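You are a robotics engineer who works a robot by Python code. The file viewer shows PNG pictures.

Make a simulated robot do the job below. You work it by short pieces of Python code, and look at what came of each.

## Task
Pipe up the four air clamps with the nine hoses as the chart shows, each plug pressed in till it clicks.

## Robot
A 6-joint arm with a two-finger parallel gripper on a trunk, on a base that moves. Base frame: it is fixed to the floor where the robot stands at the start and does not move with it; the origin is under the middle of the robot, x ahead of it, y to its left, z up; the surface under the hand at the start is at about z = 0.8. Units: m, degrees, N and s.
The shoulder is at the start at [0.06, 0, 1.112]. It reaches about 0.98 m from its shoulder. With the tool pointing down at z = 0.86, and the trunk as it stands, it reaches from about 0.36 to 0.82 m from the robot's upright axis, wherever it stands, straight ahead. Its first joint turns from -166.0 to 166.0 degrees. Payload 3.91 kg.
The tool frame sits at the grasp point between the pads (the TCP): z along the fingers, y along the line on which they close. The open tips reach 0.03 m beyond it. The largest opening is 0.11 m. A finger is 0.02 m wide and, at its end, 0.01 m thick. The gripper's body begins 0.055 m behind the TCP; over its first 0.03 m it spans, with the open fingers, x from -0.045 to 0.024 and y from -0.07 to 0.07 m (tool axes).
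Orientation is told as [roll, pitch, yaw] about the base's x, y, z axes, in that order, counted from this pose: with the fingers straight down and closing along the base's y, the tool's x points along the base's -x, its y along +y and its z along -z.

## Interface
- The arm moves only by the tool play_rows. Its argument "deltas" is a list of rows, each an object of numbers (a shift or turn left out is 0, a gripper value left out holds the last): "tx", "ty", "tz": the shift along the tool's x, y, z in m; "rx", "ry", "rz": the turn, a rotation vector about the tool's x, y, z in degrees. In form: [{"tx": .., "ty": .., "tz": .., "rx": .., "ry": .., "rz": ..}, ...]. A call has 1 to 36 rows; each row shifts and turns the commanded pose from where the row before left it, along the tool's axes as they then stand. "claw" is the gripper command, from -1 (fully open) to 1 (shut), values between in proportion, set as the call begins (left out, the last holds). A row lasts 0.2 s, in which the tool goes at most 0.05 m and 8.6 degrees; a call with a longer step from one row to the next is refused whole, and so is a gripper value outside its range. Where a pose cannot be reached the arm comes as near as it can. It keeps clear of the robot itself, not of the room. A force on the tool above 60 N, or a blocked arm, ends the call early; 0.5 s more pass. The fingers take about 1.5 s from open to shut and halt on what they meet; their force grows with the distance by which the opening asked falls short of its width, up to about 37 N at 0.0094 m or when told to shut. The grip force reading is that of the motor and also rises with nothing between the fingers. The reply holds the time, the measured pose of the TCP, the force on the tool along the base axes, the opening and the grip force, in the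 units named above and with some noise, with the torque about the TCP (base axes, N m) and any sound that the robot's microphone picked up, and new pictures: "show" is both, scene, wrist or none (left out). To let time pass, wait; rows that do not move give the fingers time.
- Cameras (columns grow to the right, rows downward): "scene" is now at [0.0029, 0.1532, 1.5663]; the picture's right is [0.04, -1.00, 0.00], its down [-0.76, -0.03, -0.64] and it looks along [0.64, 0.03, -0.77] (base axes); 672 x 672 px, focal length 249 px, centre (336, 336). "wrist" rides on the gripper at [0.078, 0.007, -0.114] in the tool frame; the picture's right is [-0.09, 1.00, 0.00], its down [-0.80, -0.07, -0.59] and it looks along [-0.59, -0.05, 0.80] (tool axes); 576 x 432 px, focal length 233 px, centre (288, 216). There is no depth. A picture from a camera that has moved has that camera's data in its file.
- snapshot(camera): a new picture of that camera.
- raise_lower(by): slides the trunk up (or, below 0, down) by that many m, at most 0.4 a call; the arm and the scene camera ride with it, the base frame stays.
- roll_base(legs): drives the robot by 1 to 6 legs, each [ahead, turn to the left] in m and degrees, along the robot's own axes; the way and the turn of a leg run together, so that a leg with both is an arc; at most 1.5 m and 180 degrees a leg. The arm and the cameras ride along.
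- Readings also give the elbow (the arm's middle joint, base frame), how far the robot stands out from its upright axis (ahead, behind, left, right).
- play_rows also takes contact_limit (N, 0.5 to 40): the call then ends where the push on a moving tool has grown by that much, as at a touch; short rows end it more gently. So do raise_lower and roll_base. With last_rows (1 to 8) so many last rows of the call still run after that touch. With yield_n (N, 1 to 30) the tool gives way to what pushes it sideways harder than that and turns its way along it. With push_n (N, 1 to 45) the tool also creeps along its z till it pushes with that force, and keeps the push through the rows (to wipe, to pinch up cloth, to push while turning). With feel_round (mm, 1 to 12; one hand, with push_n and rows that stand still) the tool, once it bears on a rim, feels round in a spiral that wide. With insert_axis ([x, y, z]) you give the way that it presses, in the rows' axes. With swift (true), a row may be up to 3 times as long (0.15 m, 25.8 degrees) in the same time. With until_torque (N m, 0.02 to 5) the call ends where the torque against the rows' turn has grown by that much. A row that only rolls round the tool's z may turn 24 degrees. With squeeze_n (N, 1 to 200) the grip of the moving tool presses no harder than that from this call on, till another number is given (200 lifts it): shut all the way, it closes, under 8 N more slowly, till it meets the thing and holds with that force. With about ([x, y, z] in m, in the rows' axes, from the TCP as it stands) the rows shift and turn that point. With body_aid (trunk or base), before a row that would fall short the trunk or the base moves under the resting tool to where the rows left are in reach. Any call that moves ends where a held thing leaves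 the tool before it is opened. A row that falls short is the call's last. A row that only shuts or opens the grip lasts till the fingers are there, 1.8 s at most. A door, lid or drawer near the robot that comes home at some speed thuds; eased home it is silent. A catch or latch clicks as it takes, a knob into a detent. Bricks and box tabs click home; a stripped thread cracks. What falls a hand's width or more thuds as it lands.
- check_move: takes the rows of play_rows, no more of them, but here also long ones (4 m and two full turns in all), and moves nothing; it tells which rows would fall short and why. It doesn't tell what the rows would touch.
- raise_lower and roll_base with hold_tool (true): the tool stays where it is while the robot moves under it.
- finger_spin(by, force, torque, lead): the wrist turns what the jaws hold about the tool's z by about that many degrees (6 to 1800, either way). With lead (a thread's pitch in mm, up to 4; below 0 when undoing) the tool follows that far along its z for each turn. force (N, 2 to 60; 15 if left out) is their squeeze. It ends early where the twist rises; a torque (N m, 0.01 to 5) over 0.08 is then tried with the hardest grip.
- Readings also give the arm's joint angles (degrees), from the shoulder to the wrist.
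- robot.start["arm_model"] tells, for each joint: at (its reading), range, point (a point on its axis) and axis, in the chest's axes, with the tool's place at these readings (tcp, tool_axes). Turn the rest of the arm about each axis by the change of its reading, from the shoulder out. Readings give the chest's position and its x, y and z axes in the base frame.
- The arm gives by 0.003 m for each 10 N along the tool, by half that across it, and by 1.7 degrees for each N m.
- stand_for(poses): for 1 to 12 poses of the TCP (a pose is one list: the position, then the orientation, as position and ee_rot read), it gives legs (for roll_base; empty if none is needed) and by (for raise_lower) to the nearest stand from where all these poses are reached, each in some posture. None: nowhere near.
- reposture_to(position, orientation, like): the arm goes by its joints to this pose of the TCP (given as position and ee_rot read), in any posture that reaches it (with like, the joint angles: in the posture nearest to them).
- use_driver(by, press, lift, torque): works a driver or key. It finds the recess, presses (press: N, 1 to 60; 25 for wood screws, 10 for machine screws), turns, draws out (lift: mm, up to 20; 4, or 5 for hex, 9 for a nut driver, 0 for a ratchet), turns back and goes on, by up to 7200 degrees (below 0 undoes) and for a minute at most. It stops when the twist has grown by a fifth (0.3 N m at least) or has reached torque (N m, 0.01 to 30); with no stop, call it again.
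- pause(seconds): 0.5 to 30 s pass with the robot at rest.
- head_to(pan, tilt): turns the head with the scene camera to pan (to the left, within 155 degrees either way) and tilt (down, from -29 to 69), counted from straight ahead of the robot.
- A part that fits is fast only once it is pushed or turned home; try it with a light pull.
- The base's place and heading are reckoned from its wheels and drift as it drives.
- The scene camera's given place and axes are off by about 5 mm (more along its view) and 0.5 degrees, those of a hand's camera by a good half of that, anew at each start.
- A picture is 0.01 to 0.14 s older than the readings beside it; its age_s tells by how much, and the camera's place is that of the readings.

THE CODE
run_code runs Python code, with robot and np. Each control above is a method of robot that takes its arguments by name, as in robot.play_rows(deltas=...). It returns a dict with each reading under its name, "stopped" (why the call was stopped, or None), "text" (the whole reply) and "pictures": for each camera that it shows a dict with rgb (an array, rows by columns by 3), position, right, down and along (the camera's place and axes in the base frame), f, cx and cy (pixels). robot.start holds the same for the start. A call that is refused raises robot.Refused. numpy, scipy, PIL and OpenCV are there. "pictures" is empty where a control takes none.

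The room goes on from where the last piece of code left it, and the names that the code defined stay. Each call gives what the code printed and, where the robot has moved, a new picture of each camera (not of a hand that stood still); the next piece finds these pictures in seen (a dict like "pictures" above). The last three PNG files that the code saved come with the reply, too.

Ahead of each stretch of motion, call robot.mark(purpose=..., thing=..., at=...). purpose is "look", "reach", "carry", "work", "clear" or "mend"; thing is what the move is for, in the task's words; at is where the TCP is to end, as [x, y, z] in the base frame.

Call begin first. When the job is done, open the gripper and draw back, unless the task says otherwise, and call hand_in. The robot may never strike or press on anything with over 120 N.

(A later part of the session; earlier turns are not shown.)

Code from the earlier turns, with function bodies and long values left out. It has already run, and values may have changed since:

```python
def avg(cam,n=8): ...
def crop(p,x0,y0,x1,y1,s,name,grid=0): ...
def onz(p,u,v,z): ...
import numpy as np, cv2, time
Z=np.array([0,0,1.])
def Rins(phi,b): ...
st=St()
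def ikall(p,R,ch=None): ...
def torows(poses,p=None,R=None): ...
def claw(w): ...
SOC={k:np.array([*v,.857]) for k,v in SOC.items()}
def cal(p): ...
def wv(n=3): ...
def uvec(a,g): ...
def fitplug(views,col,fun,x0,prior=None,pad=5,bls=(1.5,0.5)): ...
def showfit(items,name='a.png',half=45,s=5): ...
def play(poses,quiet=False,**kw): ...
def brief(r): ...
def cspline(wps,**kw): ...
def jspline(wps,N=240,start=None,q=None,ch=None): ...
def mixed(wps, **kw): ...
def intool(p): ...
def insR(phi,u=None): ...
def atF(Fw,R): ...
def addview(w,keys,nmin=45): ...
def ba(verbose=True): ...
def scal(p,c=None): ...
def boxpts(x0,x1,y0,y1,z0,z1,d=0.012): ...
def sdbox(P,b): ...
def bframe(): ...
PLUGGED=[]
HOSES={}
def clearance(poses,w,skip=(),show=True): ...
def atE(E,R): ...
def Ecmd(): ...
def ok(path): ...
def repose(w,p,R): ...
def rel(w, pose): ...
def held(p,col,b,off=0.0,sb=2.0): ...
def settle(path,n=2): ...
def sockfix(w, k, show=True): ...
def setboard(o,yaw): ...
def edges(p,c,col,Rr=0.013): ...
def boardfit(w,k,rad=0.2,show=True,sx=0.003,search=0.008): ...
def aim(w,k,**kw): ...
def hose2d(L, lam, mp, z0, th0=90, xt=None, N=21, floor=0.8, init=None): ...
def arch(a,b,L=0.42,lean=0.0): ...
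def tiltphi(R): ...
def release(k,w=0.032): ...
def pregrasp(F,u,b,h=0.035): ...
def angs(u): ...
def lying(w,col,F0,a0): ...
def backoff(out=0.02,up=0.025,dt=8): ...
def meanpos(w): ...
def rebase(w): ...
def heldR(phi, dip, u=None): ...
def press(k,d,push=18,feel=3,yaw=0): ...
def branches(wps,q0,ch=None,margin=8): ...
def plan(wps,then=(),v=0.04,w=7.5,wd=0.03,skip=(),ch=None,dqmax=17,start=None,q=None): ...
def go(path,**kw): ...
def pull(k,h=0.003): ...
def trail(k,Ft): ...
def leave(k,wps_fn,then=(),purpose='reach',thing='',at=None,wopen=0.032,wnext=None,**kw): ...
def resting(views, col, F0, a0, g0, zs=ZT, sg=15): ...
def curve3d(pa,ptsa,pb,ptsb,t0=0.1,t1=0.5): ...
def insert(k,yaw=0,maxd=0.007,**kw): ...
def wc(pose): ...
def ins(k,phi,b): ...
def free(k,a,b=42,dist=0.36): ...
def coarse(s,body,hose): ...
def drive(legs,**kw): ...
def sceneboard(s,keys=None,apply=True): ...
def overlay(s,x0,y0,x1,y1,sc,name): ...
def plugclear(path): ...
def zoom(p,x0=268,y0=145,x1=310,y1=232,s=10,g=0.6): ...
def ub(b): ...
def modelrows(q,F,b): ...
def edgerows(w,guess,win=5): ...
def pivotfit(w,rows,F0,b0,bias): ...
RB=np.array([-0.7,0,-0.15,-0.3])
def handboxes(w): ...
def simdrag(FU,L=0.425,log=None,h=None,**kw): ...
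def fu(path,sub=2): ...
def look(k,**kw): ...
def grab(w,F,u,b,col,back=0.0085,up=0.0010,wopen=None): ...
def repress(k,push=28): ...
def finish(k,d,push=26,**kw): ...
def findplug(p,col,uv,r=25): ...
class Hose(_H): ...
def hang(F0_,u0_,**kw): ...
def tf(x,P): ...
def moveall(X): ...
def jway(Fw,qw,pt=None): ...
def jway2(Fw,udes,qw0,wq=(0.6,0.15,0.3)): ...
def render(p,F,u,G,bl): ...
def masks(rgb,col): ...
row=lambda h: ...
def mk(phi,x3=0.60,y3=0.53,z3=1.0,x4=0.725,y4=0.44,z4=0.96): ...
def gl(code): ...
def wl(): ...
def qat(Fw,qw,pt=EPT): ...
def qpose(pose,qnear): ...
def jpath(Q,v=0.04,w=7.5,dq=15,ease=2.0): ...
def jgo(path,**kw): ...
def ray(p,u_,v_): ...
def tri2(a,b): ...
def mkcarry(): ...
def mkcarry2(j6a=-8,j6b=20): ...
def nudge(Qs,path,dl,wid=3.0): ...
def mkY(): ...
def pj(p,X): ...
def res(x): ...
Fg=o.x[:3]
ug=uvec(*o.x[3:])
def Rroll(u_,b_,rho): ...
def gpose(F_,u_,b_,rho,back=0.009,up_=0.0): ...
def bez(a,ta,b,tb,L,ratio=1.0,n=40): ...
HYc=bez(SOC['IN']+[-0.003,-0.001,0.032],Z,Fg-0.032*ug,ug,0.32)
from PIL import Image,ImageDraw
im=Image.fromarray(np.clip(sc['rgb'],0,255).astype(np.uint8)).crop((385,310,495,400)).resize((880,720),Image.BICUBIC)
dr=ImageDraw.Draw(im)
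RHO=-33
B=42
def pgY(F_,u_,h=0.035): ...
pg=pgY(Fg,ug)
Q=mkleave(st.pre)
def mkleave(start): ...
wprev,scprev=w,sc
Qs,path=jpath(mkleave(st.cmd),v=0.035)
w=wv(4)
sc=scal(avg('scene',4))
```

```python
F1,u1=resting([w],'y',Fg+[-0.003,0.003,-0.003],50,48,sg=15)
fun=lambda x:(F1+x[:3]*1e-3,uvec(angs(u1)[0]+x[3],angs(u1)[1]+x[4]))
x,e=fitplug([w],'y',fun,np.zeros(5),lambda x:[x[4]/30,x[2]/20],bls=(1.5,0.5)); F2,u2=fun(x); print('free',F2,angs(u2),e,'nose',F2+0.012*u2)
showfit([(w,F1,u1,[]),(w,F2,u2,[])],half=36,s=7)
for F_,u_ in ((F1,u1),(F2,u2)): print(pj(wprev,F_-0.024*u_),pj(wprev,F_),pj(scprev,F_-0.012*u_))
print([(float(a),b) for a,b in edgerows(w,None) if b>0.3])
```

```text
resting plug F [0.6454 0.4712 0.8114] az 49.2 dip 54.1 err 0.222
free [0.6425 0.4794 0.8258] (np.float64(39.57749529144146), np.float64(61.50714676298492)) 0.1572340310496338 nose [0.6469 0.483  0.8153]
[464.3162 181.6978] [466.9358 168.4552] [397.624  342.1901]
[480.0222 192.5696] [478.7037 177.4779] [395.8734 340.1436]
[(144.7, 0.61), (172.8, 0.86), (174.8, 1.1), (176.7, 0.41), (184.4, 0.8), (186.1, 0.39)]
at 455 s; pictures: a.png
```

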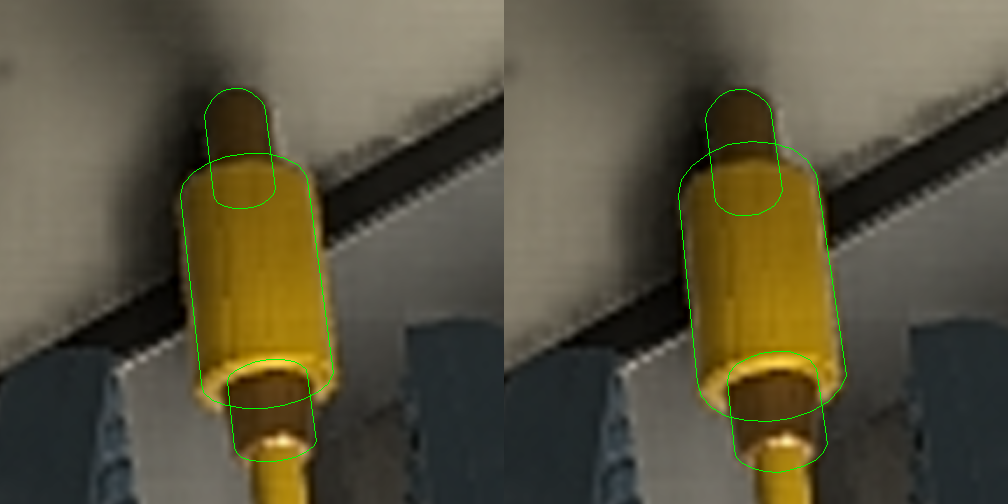

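```python
F=np.array([0.6456,0.4710,0.8113]); u=uvec(49,52.5)
showfit([(w,F,u,[])],half=36,s=7)
HOSES.pop('Y',None)
for b_ in (38,42):
  for rho in (-38,-33,-28,-23,-18):
    g=gpose(F,u,b_,rho,back=0.0095); print(b_,rho,'hand',np.round(tiltphi(g[1])),np.round(ikall(*g)).astype(int).tolist(),end=' '); clearance([g],0.023)
# plate edge as the wrist sees it
print([np.round(onz(w,*uv,0.809),4) for uv in [(340,134),(400,97),(200,216),(100,267)]])
Sb=bframe() if callable(bframe) else bframe; print(Sb[0]+Sb[1]@np.array([0.14,0.4,0.809]))
```

```text
38 -38 hand [ 23. 153.] [[3, 44, 116, -99, 10, -164], [3, 44, 116, 81, -10, 16]] clear(mm,part,thing,row of 1): [(3, 'f2', 'plate', 0), (9, 'f2', 'table', 0), (14, 'f1', 'plate', 0)]
38 -33 hand [ 20. 151.] [[3, 45, 114, 110, -10, -9], [3, 45, 114, -70, 10, 171]] clear(mm,part,thing,row of 1): [(3, 'f2', 'plate', 0), (11, 'f2', 'table', 0), (14, 'f1', 'A', 0), (14, 'f1', 'plate', 0), (14, 'g1', 'A', 0)]
38 -28 hand [ 17. 149.] [[3, 45, 112, 134, -11, -30], [3, 45, 112, -45, 11, 150]] clear(mm,part,thing,row of 1): [(4, 'f2', 'plate', 0), (11, 'g1', 'A', 0), (12, 'f1', 'A', 0), (12, 'f2', 'table', 0), (13, 'f1', 'plate', 0)]
38 -23 hand [ 14. 146.] [[4, 45, 110, 150, -15, -42], [4, 45, 110, -30, 15, 138]] clear(mm,part,thing,row of 1): [(5, 'f2', 'plate', 0), (9, 'g1', 'A', 0), (11, 'f1', 'A', 0), (13, 'f1', 'plate', 0), (13, 'f2', 'table', 0)]
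38 -18 hand [ 11. 144.] [[4, 46, 108, 161, -18, -49], [4, 46, 108, -19, 18, 131]] clear(mm,part,thing,row of 1): [(7, 'f2', 'plate', 0), (7, 'g1', 'A', 0), (10, 'f1', 'A', 0), (12, 'body', '2bA', 0), (12, 'f1', 'plate', 0), (14, 'f2', 'table', 0)]
42 -38 hand [ 24. 144.] [[1, 45, 115, 88, -14, 11], [1, 45, 115, -92, 14, -169]] clear(mm,part,thing,row of 1): [(3, 'f2', 'plate', 0), (9, 'f2', 'table', 0), (14, 'f1', 'plate', 0)]
42 -33 hand [ 21. 140.] [[1, 45, 113, 109, -14, -7]] clear(mm,part,thing,row of 1): [(4, 'f2', 'plate', 0), (10, 'f2', 'table', 0), (14, 'f1', 'A', 0), (14, 'f1', 'plate', 0)]
42 -28 hand [ 18. 136.] [[2, 45, 111, 128, -16, -22], [2, 45, 111, -52, 16, 158]] clear(mm,part,thing,row of 1): [(5, 'f2', 'plate', 0), (11, 'f2', 'table', 0), (12, 'f1', 'A', 0), (13, 'f1', 'plate', 0), (13, 'g1', 'A', 0)]
42 -23 hand [ 15. 131.] [[2, 46, 109, 142, -19, -33], [2, 46, 109, -38, 19, 147]] clear(mm,part,thing,row of 1): [(6, 'f2', 'plate', 0), (10, 'g1', 'A', 0), (11, 'f1', 'A', 0), (12, 'f2', 'table', 0), (13, 'f1', 'plate', 0)]
42 -18 hand [ 12. 125.] [[3, 46, 106, 153, -22, -40], [3, 46, 106, -27, 22, 140]] clear(mm,part,thing,row of 1): [(7, 'f2', 'plate', 0), (8, 'g1', 'A', 0), (10, 'f1', 'A', 0), (12, 'f1', 'plate', 0), (14, 'f2', 'table', 0)]
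[array([0.6963, 0.4573, 0.809 ]), array([0.7577, 0.4611, 0.809 ]), array([0.5569, 0.4525, 0.809 ]), array([0.4669, 0.4558, 0.809 ])]
[0.6407 0.4649 0.809 ]
at 455 s; pictures: a.png
```

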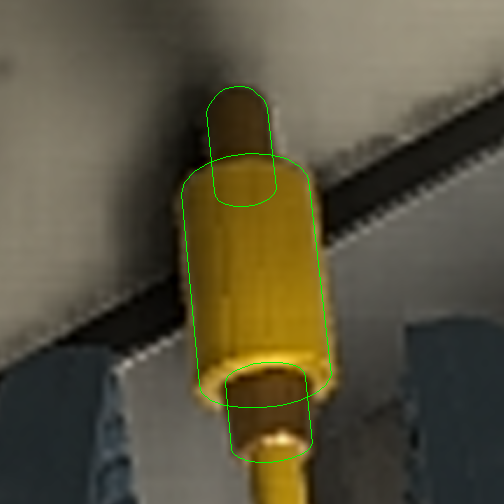

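```python
RHO=-28; B=42; UP=0.0
tg=gpose(F,u,B,RHO,back=0.0095,up_=UP); Rg=tg[1]; m=meanpos(w)
d=tg[0]-w['tp']; d[2]=tg[0][2]-m[2]; rebase(w); pz=st.cmd[0]
robot.mark(purpose='reach',thing='free plug of the yellow hose',at=[float(x) for x in pz+d])
r=play(cspline([(pz+d-0.018*Rg[:,2],Rg),(pz+d,Rg)],v=0.008,ease=1.5),contact_limit=4,claw=claw(0.024))
Ez=(st.p+0.03*st.R[:,2])[2]; print('E z %.4f of %.4f'%(Ez,tg[0][2]+0.03*Rg[2,2]))
if not r['stopped']:
    r=play([st.cmd]*4,claw=1); w2=wv(); rebase(w2); q,Fh,uh=held(w2,'y',B,UP); showfit([(q,Fh,uh,[np.array([0,0,.03])])],half=40,s=7); st.b=B; st.wg=w2
    print('rows',np.round(modelrows(q,Fh,np.degrees(np.arctan2(uh[0],uh[2])))+RB,1),[(float(a),b) for a,b in edgerows(w2,None) if b>0.3])
```

```text
t 456.9 p [0.6384, 0.4707, 0.8488] err [ 1.3 -2.6  1.5] [-0.1 -0.3  0. ] F [0.2, -0.7, 0.4] T [0.02, 0.02, 0.0] w 0.0235 0.0 q [  2  46 110 128 -16 -22] | stop: None | {}
E z 0.8204 of 0.8188
t 458.2 p [0.6387, 0.4707, 0.8485] err [ 1.6 -2.6  1.2] [-0.1 -0.3  0. ] F [0.6, 0.2, 0.8] T [-0.01, -0.02, -0.01] w 0.0145 37.0 q [  2  46 110 128 -16 -22] | stop: None | {'mean force': [0.05, -0.07, 0.07]}
held: ahead of tips 11.3 mm, x [3.3 0.  0.2 0.1] F [0.0076 0.0002 0.0384] err 0.167
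rows [150.4 163.3 198.4 211.5] [(164.5, 0.46), (199.5, 0.84), (201.3, 1.11), (212.3, 1.15), (213.8, 0.85)]
at 458 s; pictures: scene, wrist, a.png
```

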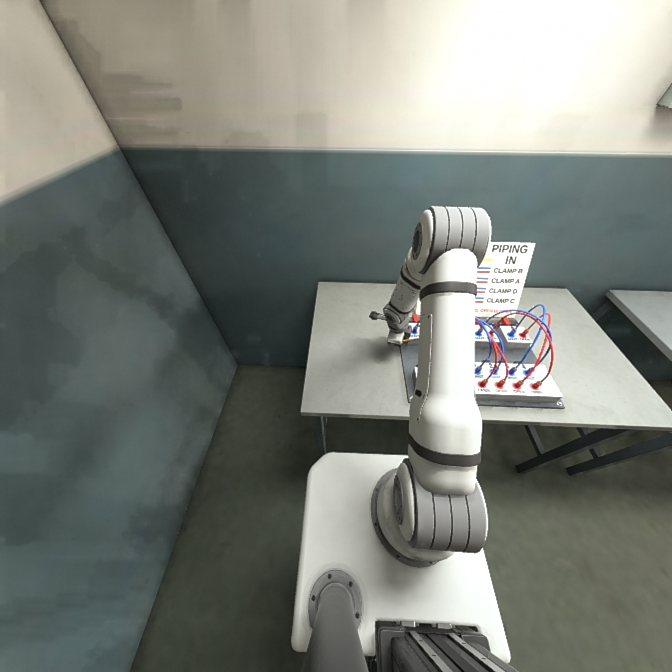

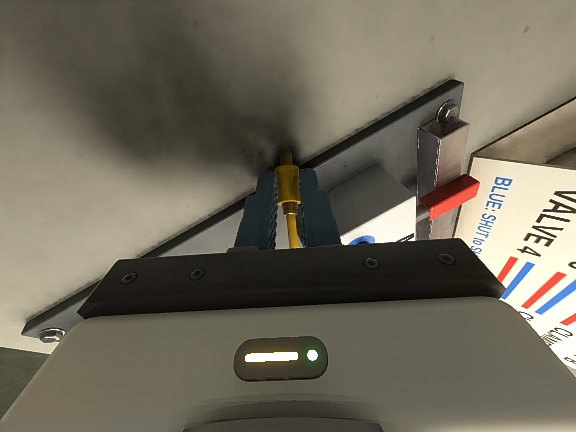

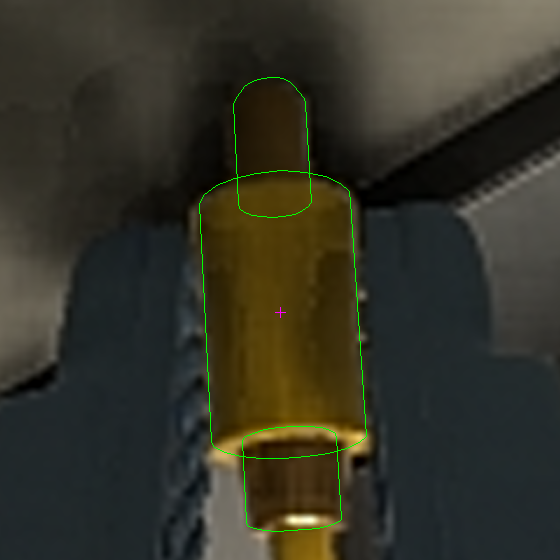

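```python
st.hF=st.hF-0.0007*st.hu; print(np.round(modelrows(intool(w2),st.hF,42)+RB,1))
S=SOC['AIR']; pc,Rc=st.cmd; PHI=98
hov=atF(S+[-0.003,-0.001,.022],insR(PHI)); print(np.round(ikall(*hov)))
def mkA():
    q0=qpose(st.cmd,st.q); q1=qpose((pc-0.03*Rc[:,2],Rc),q0); hF=st.hF; qe=qpose(hov,[-5,36,135,95,-43,-9])
    return [q0,q1,qat([0.59,0.478,0.895],[118,-22,-17],hF),qat([0.515,0.448,0.925],[106,-32,-12],hF),qpose(atF(S+[0.002,0.006,0.05],heldR(PHI,86)),qe),qe]
Q=mkA(); Qs,path=jpath(Q,v=0.028); print(len(path)); clearance(path,0.0146); plugclear(path)
ROOT=SOC['IN']+[0,0,0.032]
for q,(p_,R_) in zip(Qs,path):
    Fw=p_+R_@st.hF; uw=R_@st.hu; cd=Fw-0.032*uw-ROOT
    print(np.round(q),np.round(Fw,3),'plug',np.round(angs(uw*0.99999)),'root az %.0f chord %.3f'%(np.degrees(np.arctan2(cd[1],cd[0])),np.linalg.norm(cd)))
print(robot.check_move(deltas=torows(path,*st.cmd))['text'])
```

```text
[151.3 164.3 199.4 212.5]
[[ -5.  34. 137.  98. -42. -14.]
 [ -5.  34. 137. -82.  42. 166.]]
13
clear(mm,part,thing,row of 13): [(15, 'f1', 'A', 0), (15, 'g1', 'A', 0)]
3bD 0.286; 3rD 0.285; 4rC 0.336; 4bC 0.293; 1rB 0.171; 1bB 0.176; 2bA 0.069; 2rA 0.106; 
[  2.  44. 111. 132. -17. -26.] [0.648 0.472 0.821] plug [49. 52.] root az 48 chord 0.239
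[  1.  41. 112. 134. -18. -28.] [0.642 0.477 0.84 ] plug [49. 52.] root az 50 chord 0.236
[ -0.  38. 115. 131. -19. -26.] [0.63  0.479 0.862] plug [48. 54.] root az 53 chord 0.229
[ -1.  34. 119. 124. -20. -21.] [0.611 0.48  0.881] plug [48. 55.] root az 57 chord 0.221
[ -2.  31. 124. 118. -22. -17.] [0.59  0.478 0.895] plug [48. 58.] root az 61 chord 0.211
[ -3.  28. 127. 113. -24. -15.] [0.566 0.473 0.906] plug [47. 61.] root az 67 chord 0.200
[ -4.  26. 131. 109. -27. -13.] [0.542 0.464 0.916] plug [46. 65.] root az 73 chord 0.189
[ -5.  24. 134. 106. -31. -12.] [0.519 0.451 0.924] plug [42. 69.] root az 79 chord 0.177
[ -4.  24. 135. 106. -35. -16.] [0.502 0.434 0.923] plug [42. 76.] root az 83 chord 0.161
[ -4.  26. 136. 106. -37. -22.] [0.489 0.421 0.917] plug [54. 81.] root az 87 chord 0.147
[ -3.  28. 136. 106. -40. -25.] [0.472 0.408 0.906] plug [101.  86.] root az 93 chord 0.133
[ -4.  32. 136. 101. -42. -18.] [0.468 0.402 0.888] plug [128.  89.] root az 95 chord 0.124
[ -5.  34. 137.  98. -42. -14.] [0.468 0.401 0.879] plug [90. 90.] root az 95 chord 0.121
every row is in reach
at 458 s; pictures: scene, wrist
```

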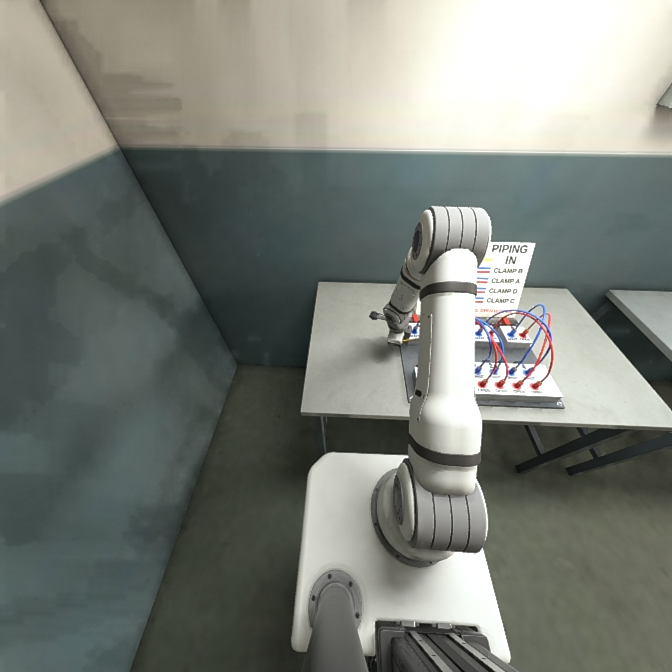

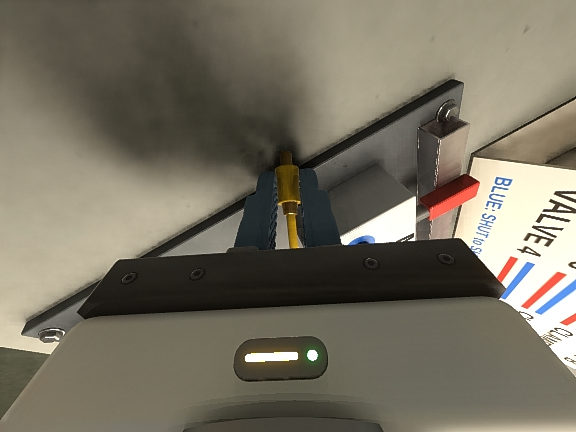

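```python
def mkA():
    q0=qpose(st.cmd,st.q); q1=qpose((pc-0.03*Rc[:,2],Rc),q0); hF=st.hF; qe=qpose(hov,[-5,36,135,95,-43,-9])
    return [q0,q1,qat([0.59,0.478,0.895],[121,-22,-26],hF),qat([0.515,0.445,0.92],[110,-32,-25],hF),qat(S+[0.003,0.007,0.048],[103,-40,-20],hF),qe]
Q=mkA(); Qs,path=jpath(Q,v=0.028); clearance(path,0.0146)
print([tuple(np.round(angs(R_@st.hu*0.99999)).tolist()) for p_,R_ in path])
robot.mark(purpose='carry',thing='yellow hose plug to AIR',at=[float(x) for x in hov[0]])
r=jgo(settle(path,1))
w,Sv,d=look('AIR',search=0.01); print(Sv,d)
```

```text
clear(mm,part,thing,row of 12): [(15, 'f1', 'A', 0), (15, 'g1', 'A', 0)]
[(49.0, 52.0), (49.0, 52.0), (50.0, 54.0), (52.0, 57.0), (55.0, 60.0), (57.0, 65.0), (58.0, 69.0), (60.0, 75.0), (62.0, 80.0), (65.0, 86.0), (60.0, 89.0), (90.0, 90.0)]
t 461.1 p [0.4639, 0.4207, 0.9114] err [-0.8 -0.5 -0.5] [ 0.2 -0.4  0. ] F [0.1, -0.4, 0.2] T [0.0, -0.01, 0.02] w 0.0145 37.1 q [ -5  34 137  98 -42 -13] | stop: None | {}
rows model [151.3 164.3 199.4 212.5] seen [150.5, 164.2, 199.6, 212.4] all [(150.5, 1.27), (164.2, 0.39), (199.6, 1.32), (201.6, 1.36), (212.4, 1.43), (214.4, 1.51)]
rings {'AIR': 71} shift mm [-5.5  0.8  0.3] rot [ 0.1 -1.2  0. ] bias 0.07 med 0.07 px
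 tip to hole mm [  1.    0.2 -10.8] axis [ 0.009   0.0026 -1.    ]
[0.4651 0.4031 0.8573] [ 0.001   0.0002 -0.0108]
at 461 s; pictures: scene, wrist, a.png
```

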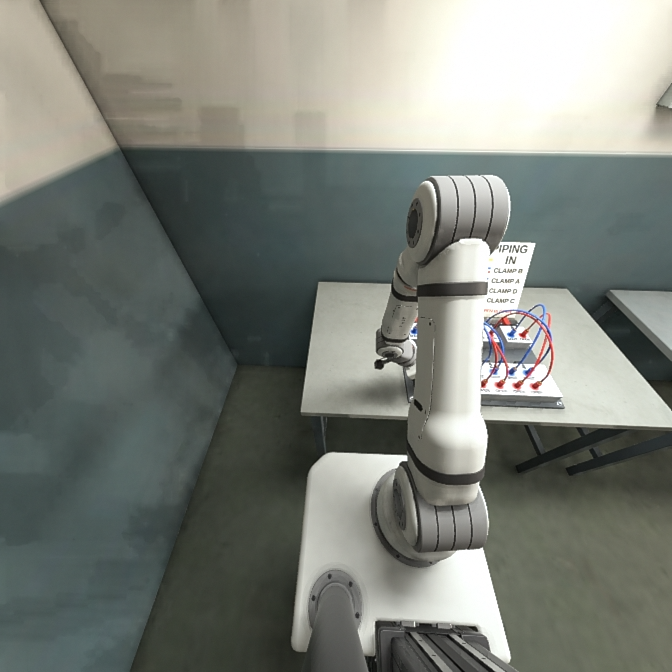

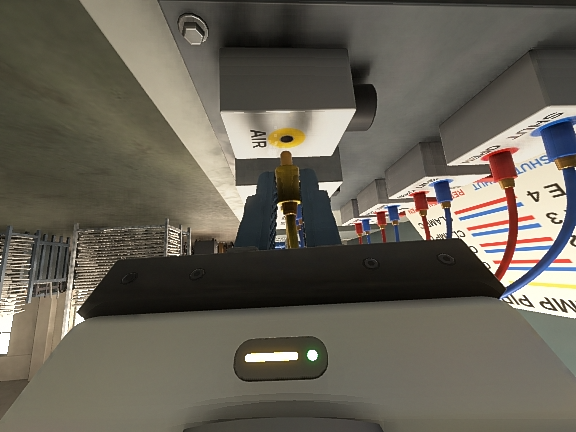

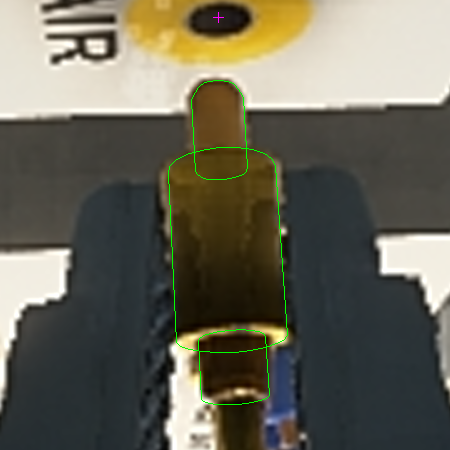

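```python
r=finish('AIR',d)
```

```text
press: t 466.5 heard snap went [0.0, 0.0024, -0.0102] F [-2.4, 1.3, 0.9] q [ -7.  40. 135.  95. -47.  -7.] | stopped in row 10: it sank and bears again, or is held from two sides; the commanded pose is now the measured one
 turned [-4.4 -0.7 -0.3] F over face mm [-0.5 -0.7 -1.3]
pull: rose 0.4 mm F [-1.26, 1.28, -9.86] None None
at 467 s; pictures: scene, wrist
```

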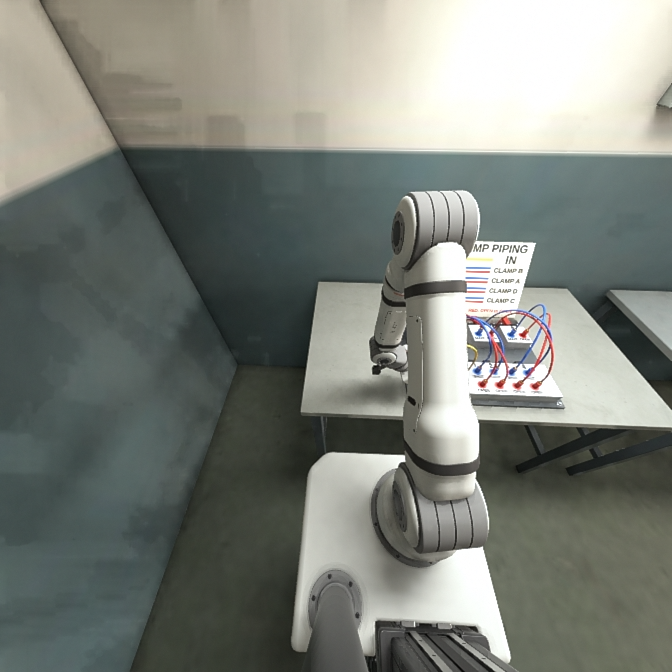

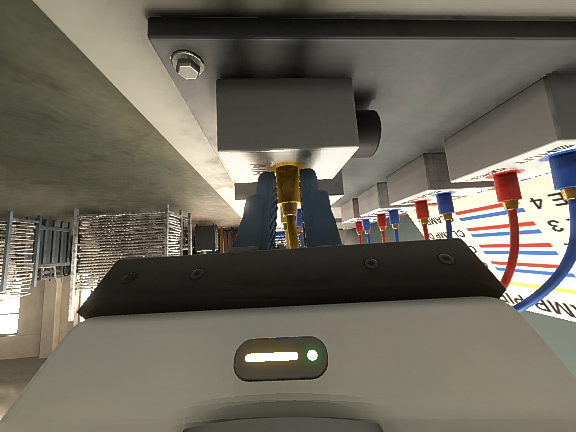

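```python
HOSES['Y']=bez(SOC['IN']+[-0.003,-0.001,0.032],Z,SOC['AIR']+[-0.004,0,0.032],-Z,0.32)
def mkout(start):
    q0=qpose(start,st.q); q1=qpose(backoff(0.022,0.025,5),q0)
    return [q0,q1,qat([0.495,0.52,0.955],[102,-36,-12]),qat([0.575,0.675,1.03],[112,-28,-5])]
Q=mkout(st.pre); print(np.round(Q)); Qs,path=jpath(Q,v=0.035); clearance(path[:3],0.03); clearance(path[2:],0.11)
for q,pz in zip(Qs,path): print(np.round(q),np.round(pz[0]+0.03*pz[1][:,2],3),np.round(tiltphi(pz[1])))
pe,Re=path[-1]; cam=dict(position=pe+Re@[0.078,0.007,-0.114],right=Re@[-0.09,1,0],down=Re@[-0.8,-0.07,-0.59],along=Re@[-0.59,-0.05,0.8],f=233,cx=288,cy=216)
print({k_:np.round(pj(cam,v_)).astype(int).tolist() for k_,v_ in SOC.items()})
print(robot.check_move(deltas=torows(path,*st.cmd))['text'])
```

```text
[[ -7.  40. 135.  94. -47.  -6.]
 [ -8.  33. 136. 103. -43. -16.]
 [-18.  20. 140. 102. -36. -12.]
 [-28.  15. 127. 112. -28.  -5.]]
clear(mm,part,thing,row of 3): [(11, 'f1', 'air', 0), (11, 'f2', 'Y', 0), (12, 'f2', 'air', 0), (14, 'f1', 'Y', 0)]
clear(mm,part,thing,row of 10): []
[ -7.  38. 136.  98. -45. -10.] [0.467 0.408 0.876] [45. 97.]
[ -8.  33. 136. 103. -43. -16.] [0.467 0.424 0.895] [41. 98.]
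[-10.  28. 138. 102. -40. -15.] [0.479 0.447 0.916] [ 39. 106.]
[-13.  24. 139. 102. -39. -14.] [0.487 0.474 0.934] [ 38. 114.]
[-17.  21. 139. 102. -37. -13.] [0.492 0.504 0.949] [ 37. 122.]
[-20.  19. 139. 102. -35. -11.] [0.499 0.536 0.959] [ 36. 130.]
[-22.  17. 138. 103. -33. -10.] [0.51  0.566 0.97 ] [ 35. 137.]
[-24.  16. 136. 105. -31.  -9.] [0.524 0.595 0.982] [ 35. 144.]
[-26.  16. 134. 107. -30.  -7.] [0.539 0.622 0.996] [ 35. 150.]
[-27.  15. 131. 109. -29.  -6.] [0.555 0.647 1.011] [ 35. 156.]
[-28.  15. 128. 111. -28.  -5.] [0.569 0.666 1.024] [ 36. 160.]
[-28.  15. 127. 112. -28.  -5.] [0.575 0.675 1.03 ] [ 36. 162.]
{'1r': [196, 315], '2r': [202, 323], '3r': [207, 330], '4r': [212, 336], '1b': [217, 302], '2b': [221, 311], '3b': [225, 319], '4b': [229, 325], 'IN': [200, 299], 'Ab': [274, 223], 'Ar': [275, 236], 'Bb': [276, 255], 'Br': [276, 264], 'Cb': [277, 278], 'Cr': [277, 285], 'Db': [278, 296], 'Dr': [278, 301], 'AIR': [179, 272]}
every row is in reach
at 467 s; pictures: scene, wrist
```

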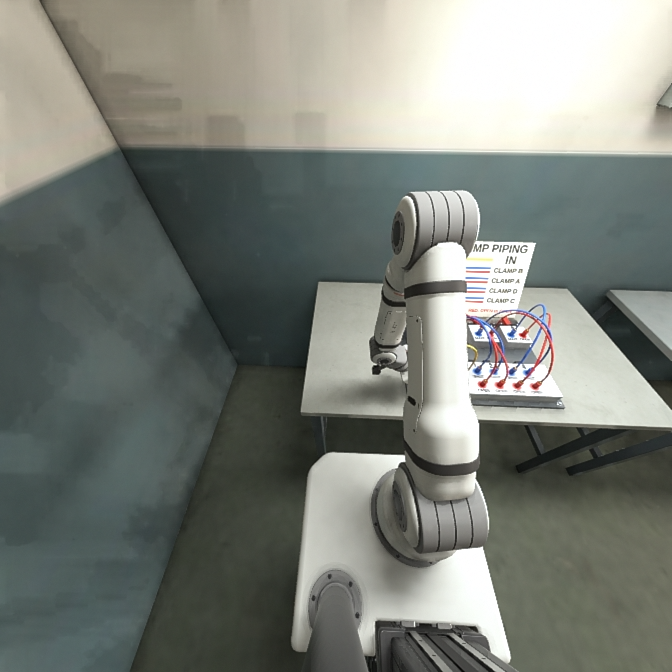

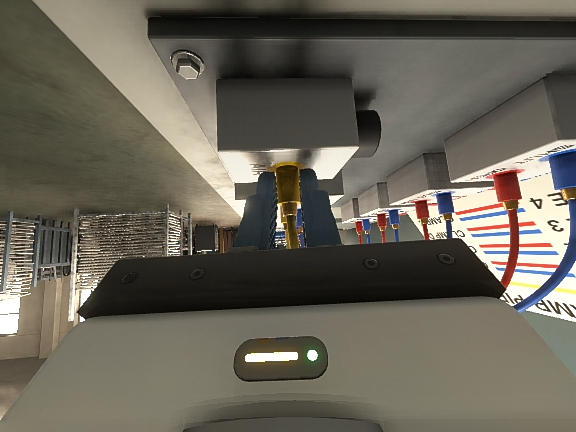

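```python
print('wall',onz(sc,237,365,0.0),onz(sc,100,600,0.0))
def mkout(start,E=(0.63,0.66,1.02),ph=78,tl=44):
    q0=qpose(start,st.q); q1=qpose(backoff(0.022,0.025,3),q0); qe=qpose(atE(np.array(E),Rins(ph,tl)),[-25,40,95,120,-60,-30])
    return [q0,q1,qpose(atE(np.array([0.525,0.52,0.955]),Rins(90,44)),(q1+qe)/2),qe]
Q=mkout(st.pre); print(np.round(Q)); Qs,path=jpath(Q,v=0.035); clearance(path[:3],0.03); clearance(path[2:],0.11)
pe,Re=path[-1]; cam=dict(position=pe+Re@[0.078,0.007,-0.114],right=Re@[-0.09,1,0],down=Re@[-0.8,-0.07,-0.59],along=Re@[-0.59,-0.05,0.8],f=233,cx=288,cy=216)
print({k_:np.round(pj(cam,v_)).astype(int).tolist() for k_,v_ in SOC.items()}); print('wrist centre',pe-0.205*Re[:,2])
print(robot.check_move(deltas=torows(path,*st.cmd))['text'])
```

```text
wall [1.0246 1.4599 0.    ] [-0.201   1.6829  0.    ]
[[ -7.  40. 135.  94. -47.  -6.]
 [ -9.  34. 136. 102. -45. -14.]
 [-19.  32. 119. 131. -59. -32.]
 [-27.  46.  78. 148. -88. -40.]]
clear(mm,part,thing,row of 3): [(10, 'f2', 'Y', 0), (12, 'f1', 'air', 0), (12, 'f2', 'air', 0), (15, 'g2', 'Y', 0)]
clear(mm,part,thing,row of 11): []
{'1r': [265, 180], '2r': [272, 185], '3r': [278, 190], '4r': [284, 194], '1b': [283, 177], '2b': [289, 183], '3b': [293, 188], '4b': [298, 192], 'IN': [267, 172], 'Ab': [342, 132], 'Ar': [343, 143], 'Bb': [345, 158], 'Br': [346, 165], 'Cb': [348, 174], 'Cr': [348, 179], 'Db': [349, 186], 'Dr': [350, 190], 'AIR': [242, 153]}
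wrist centre [0.6639 0.8197 1.189 ]
every row is in reach
at 467 s; pictures: scene, wrist
```

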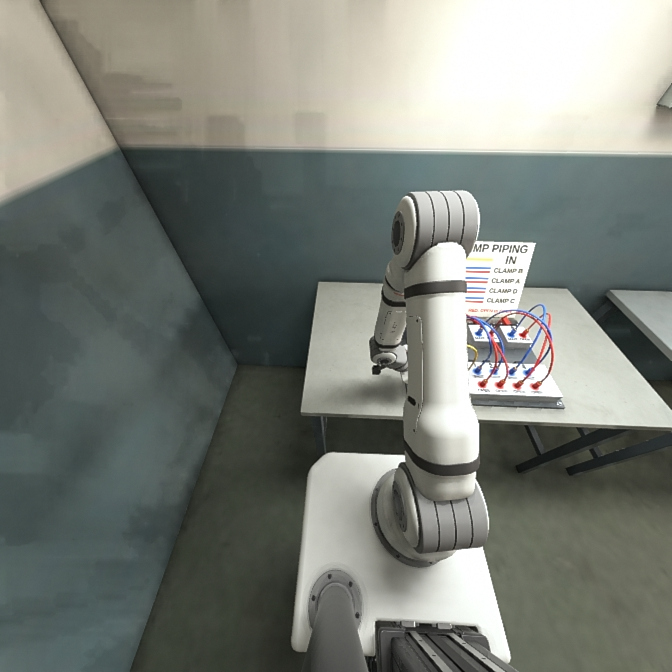

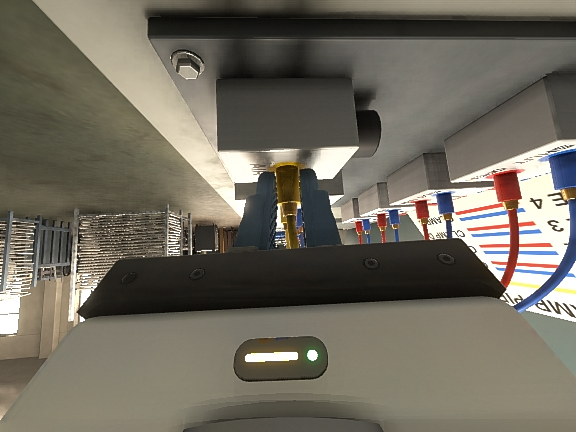

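```python
release('AIR',0.034)
Qs,path=jpath(mkout(st.cmd),v=0.035)
robot.mark(purpose='clear',thing='the piped-up board',at=[float(x) for x in path[-1][0]])
r=jgo(path,claw=-1)
w=wv(6); sc=scal(avg('scene',8))
crop(sc,390,230,575,415,6,'a.png'); crop(w,205,100,385,235,6,'b.png'); print(PLUGGED,len(PLUGGED))
```

```text
t 471.3 p [0.6335, 0.681, 1.0453] err [-0.8  0.6  3.7] [ 0.5  0.1 -0.1] F [-0.1, 0.1, 0.3] T [0.02, 0.02, 0.02] w 0.1094 0.1 q [-27  46  78 148 -88 -40] | stop: None | {}
['3b', 'Db', '3r', 'Dr', '4r', 'Cr', 'Cb', '4b', 'Br', '1r', 'Bb', '1b', 'Ab', '2b', 'Ar', '2r', 'IN', 'AIR'] 18
at 471 s; pictures: scene, wrist, a.png, b.png
```

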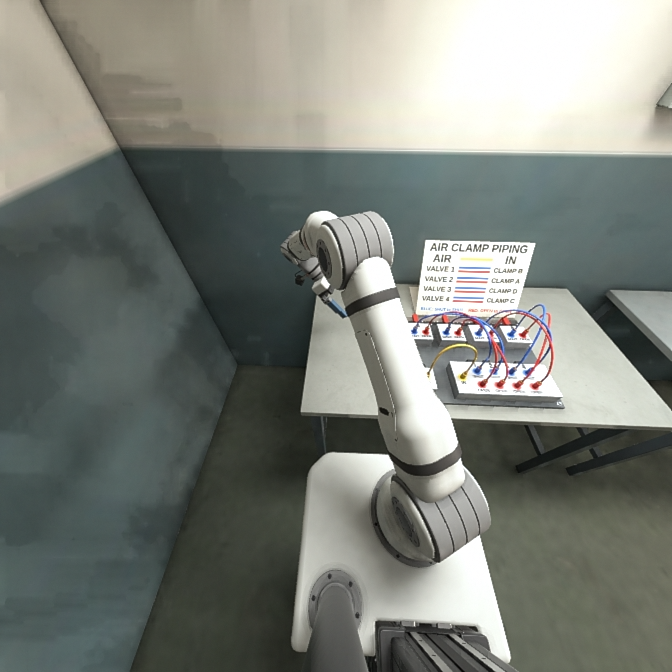

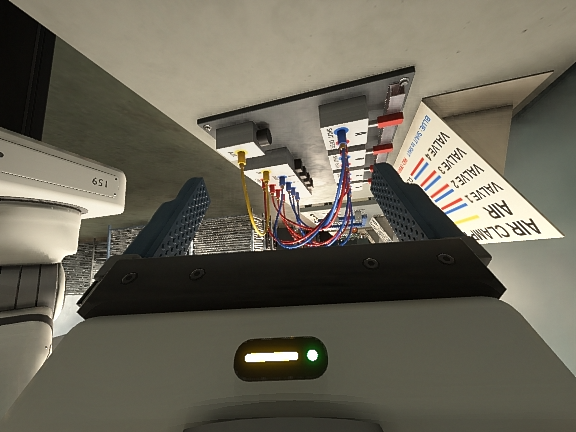

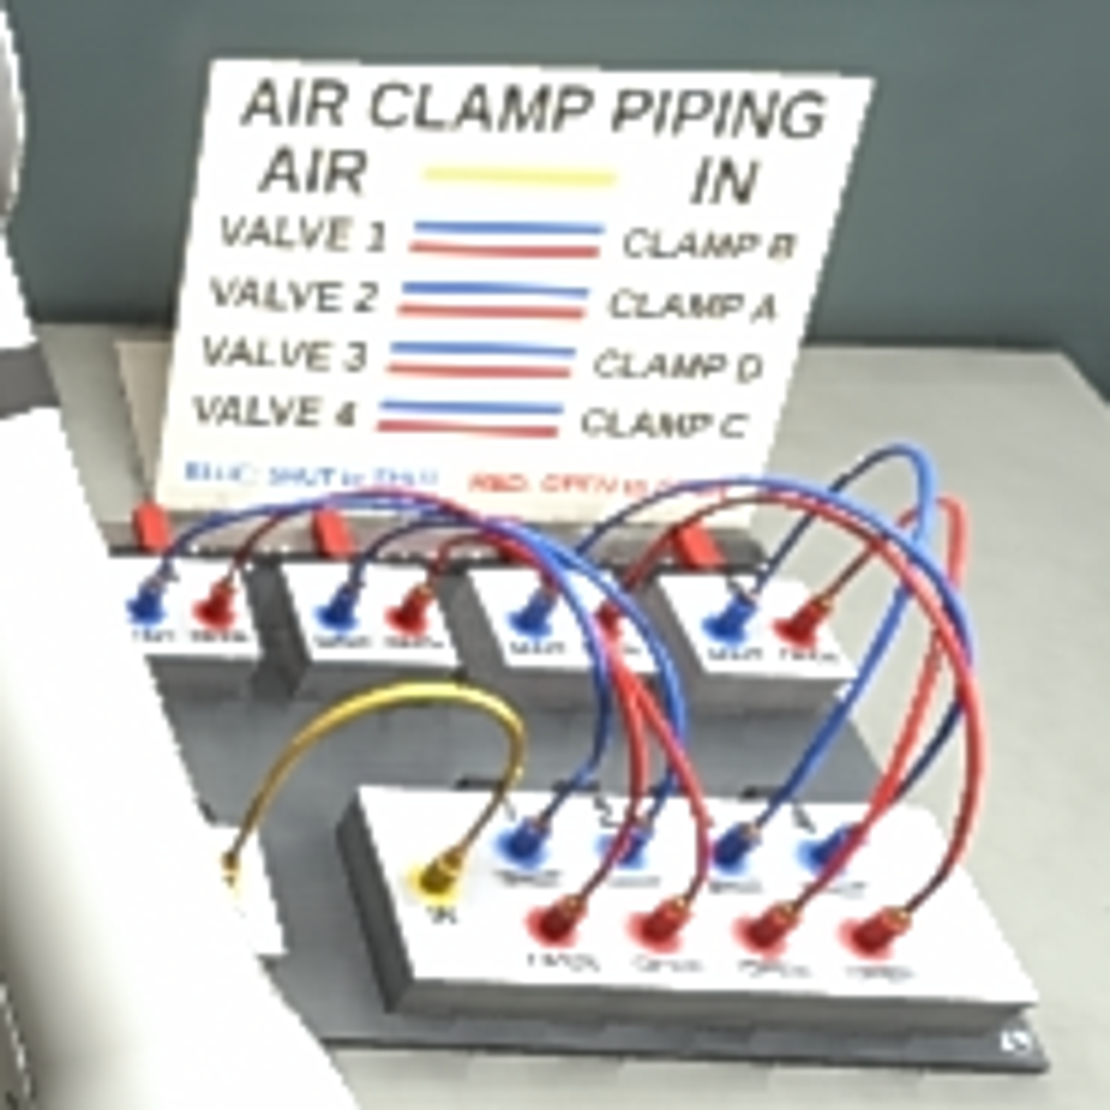

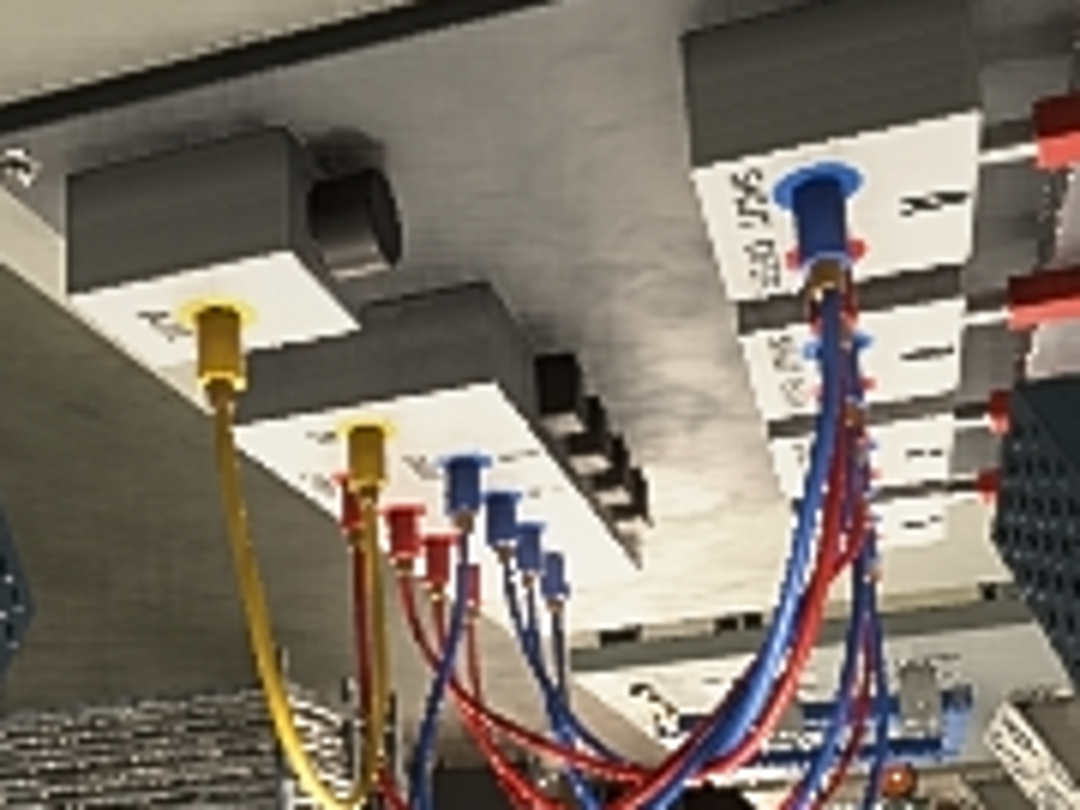

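Request:
hand_in()

```text
Handed in.
```

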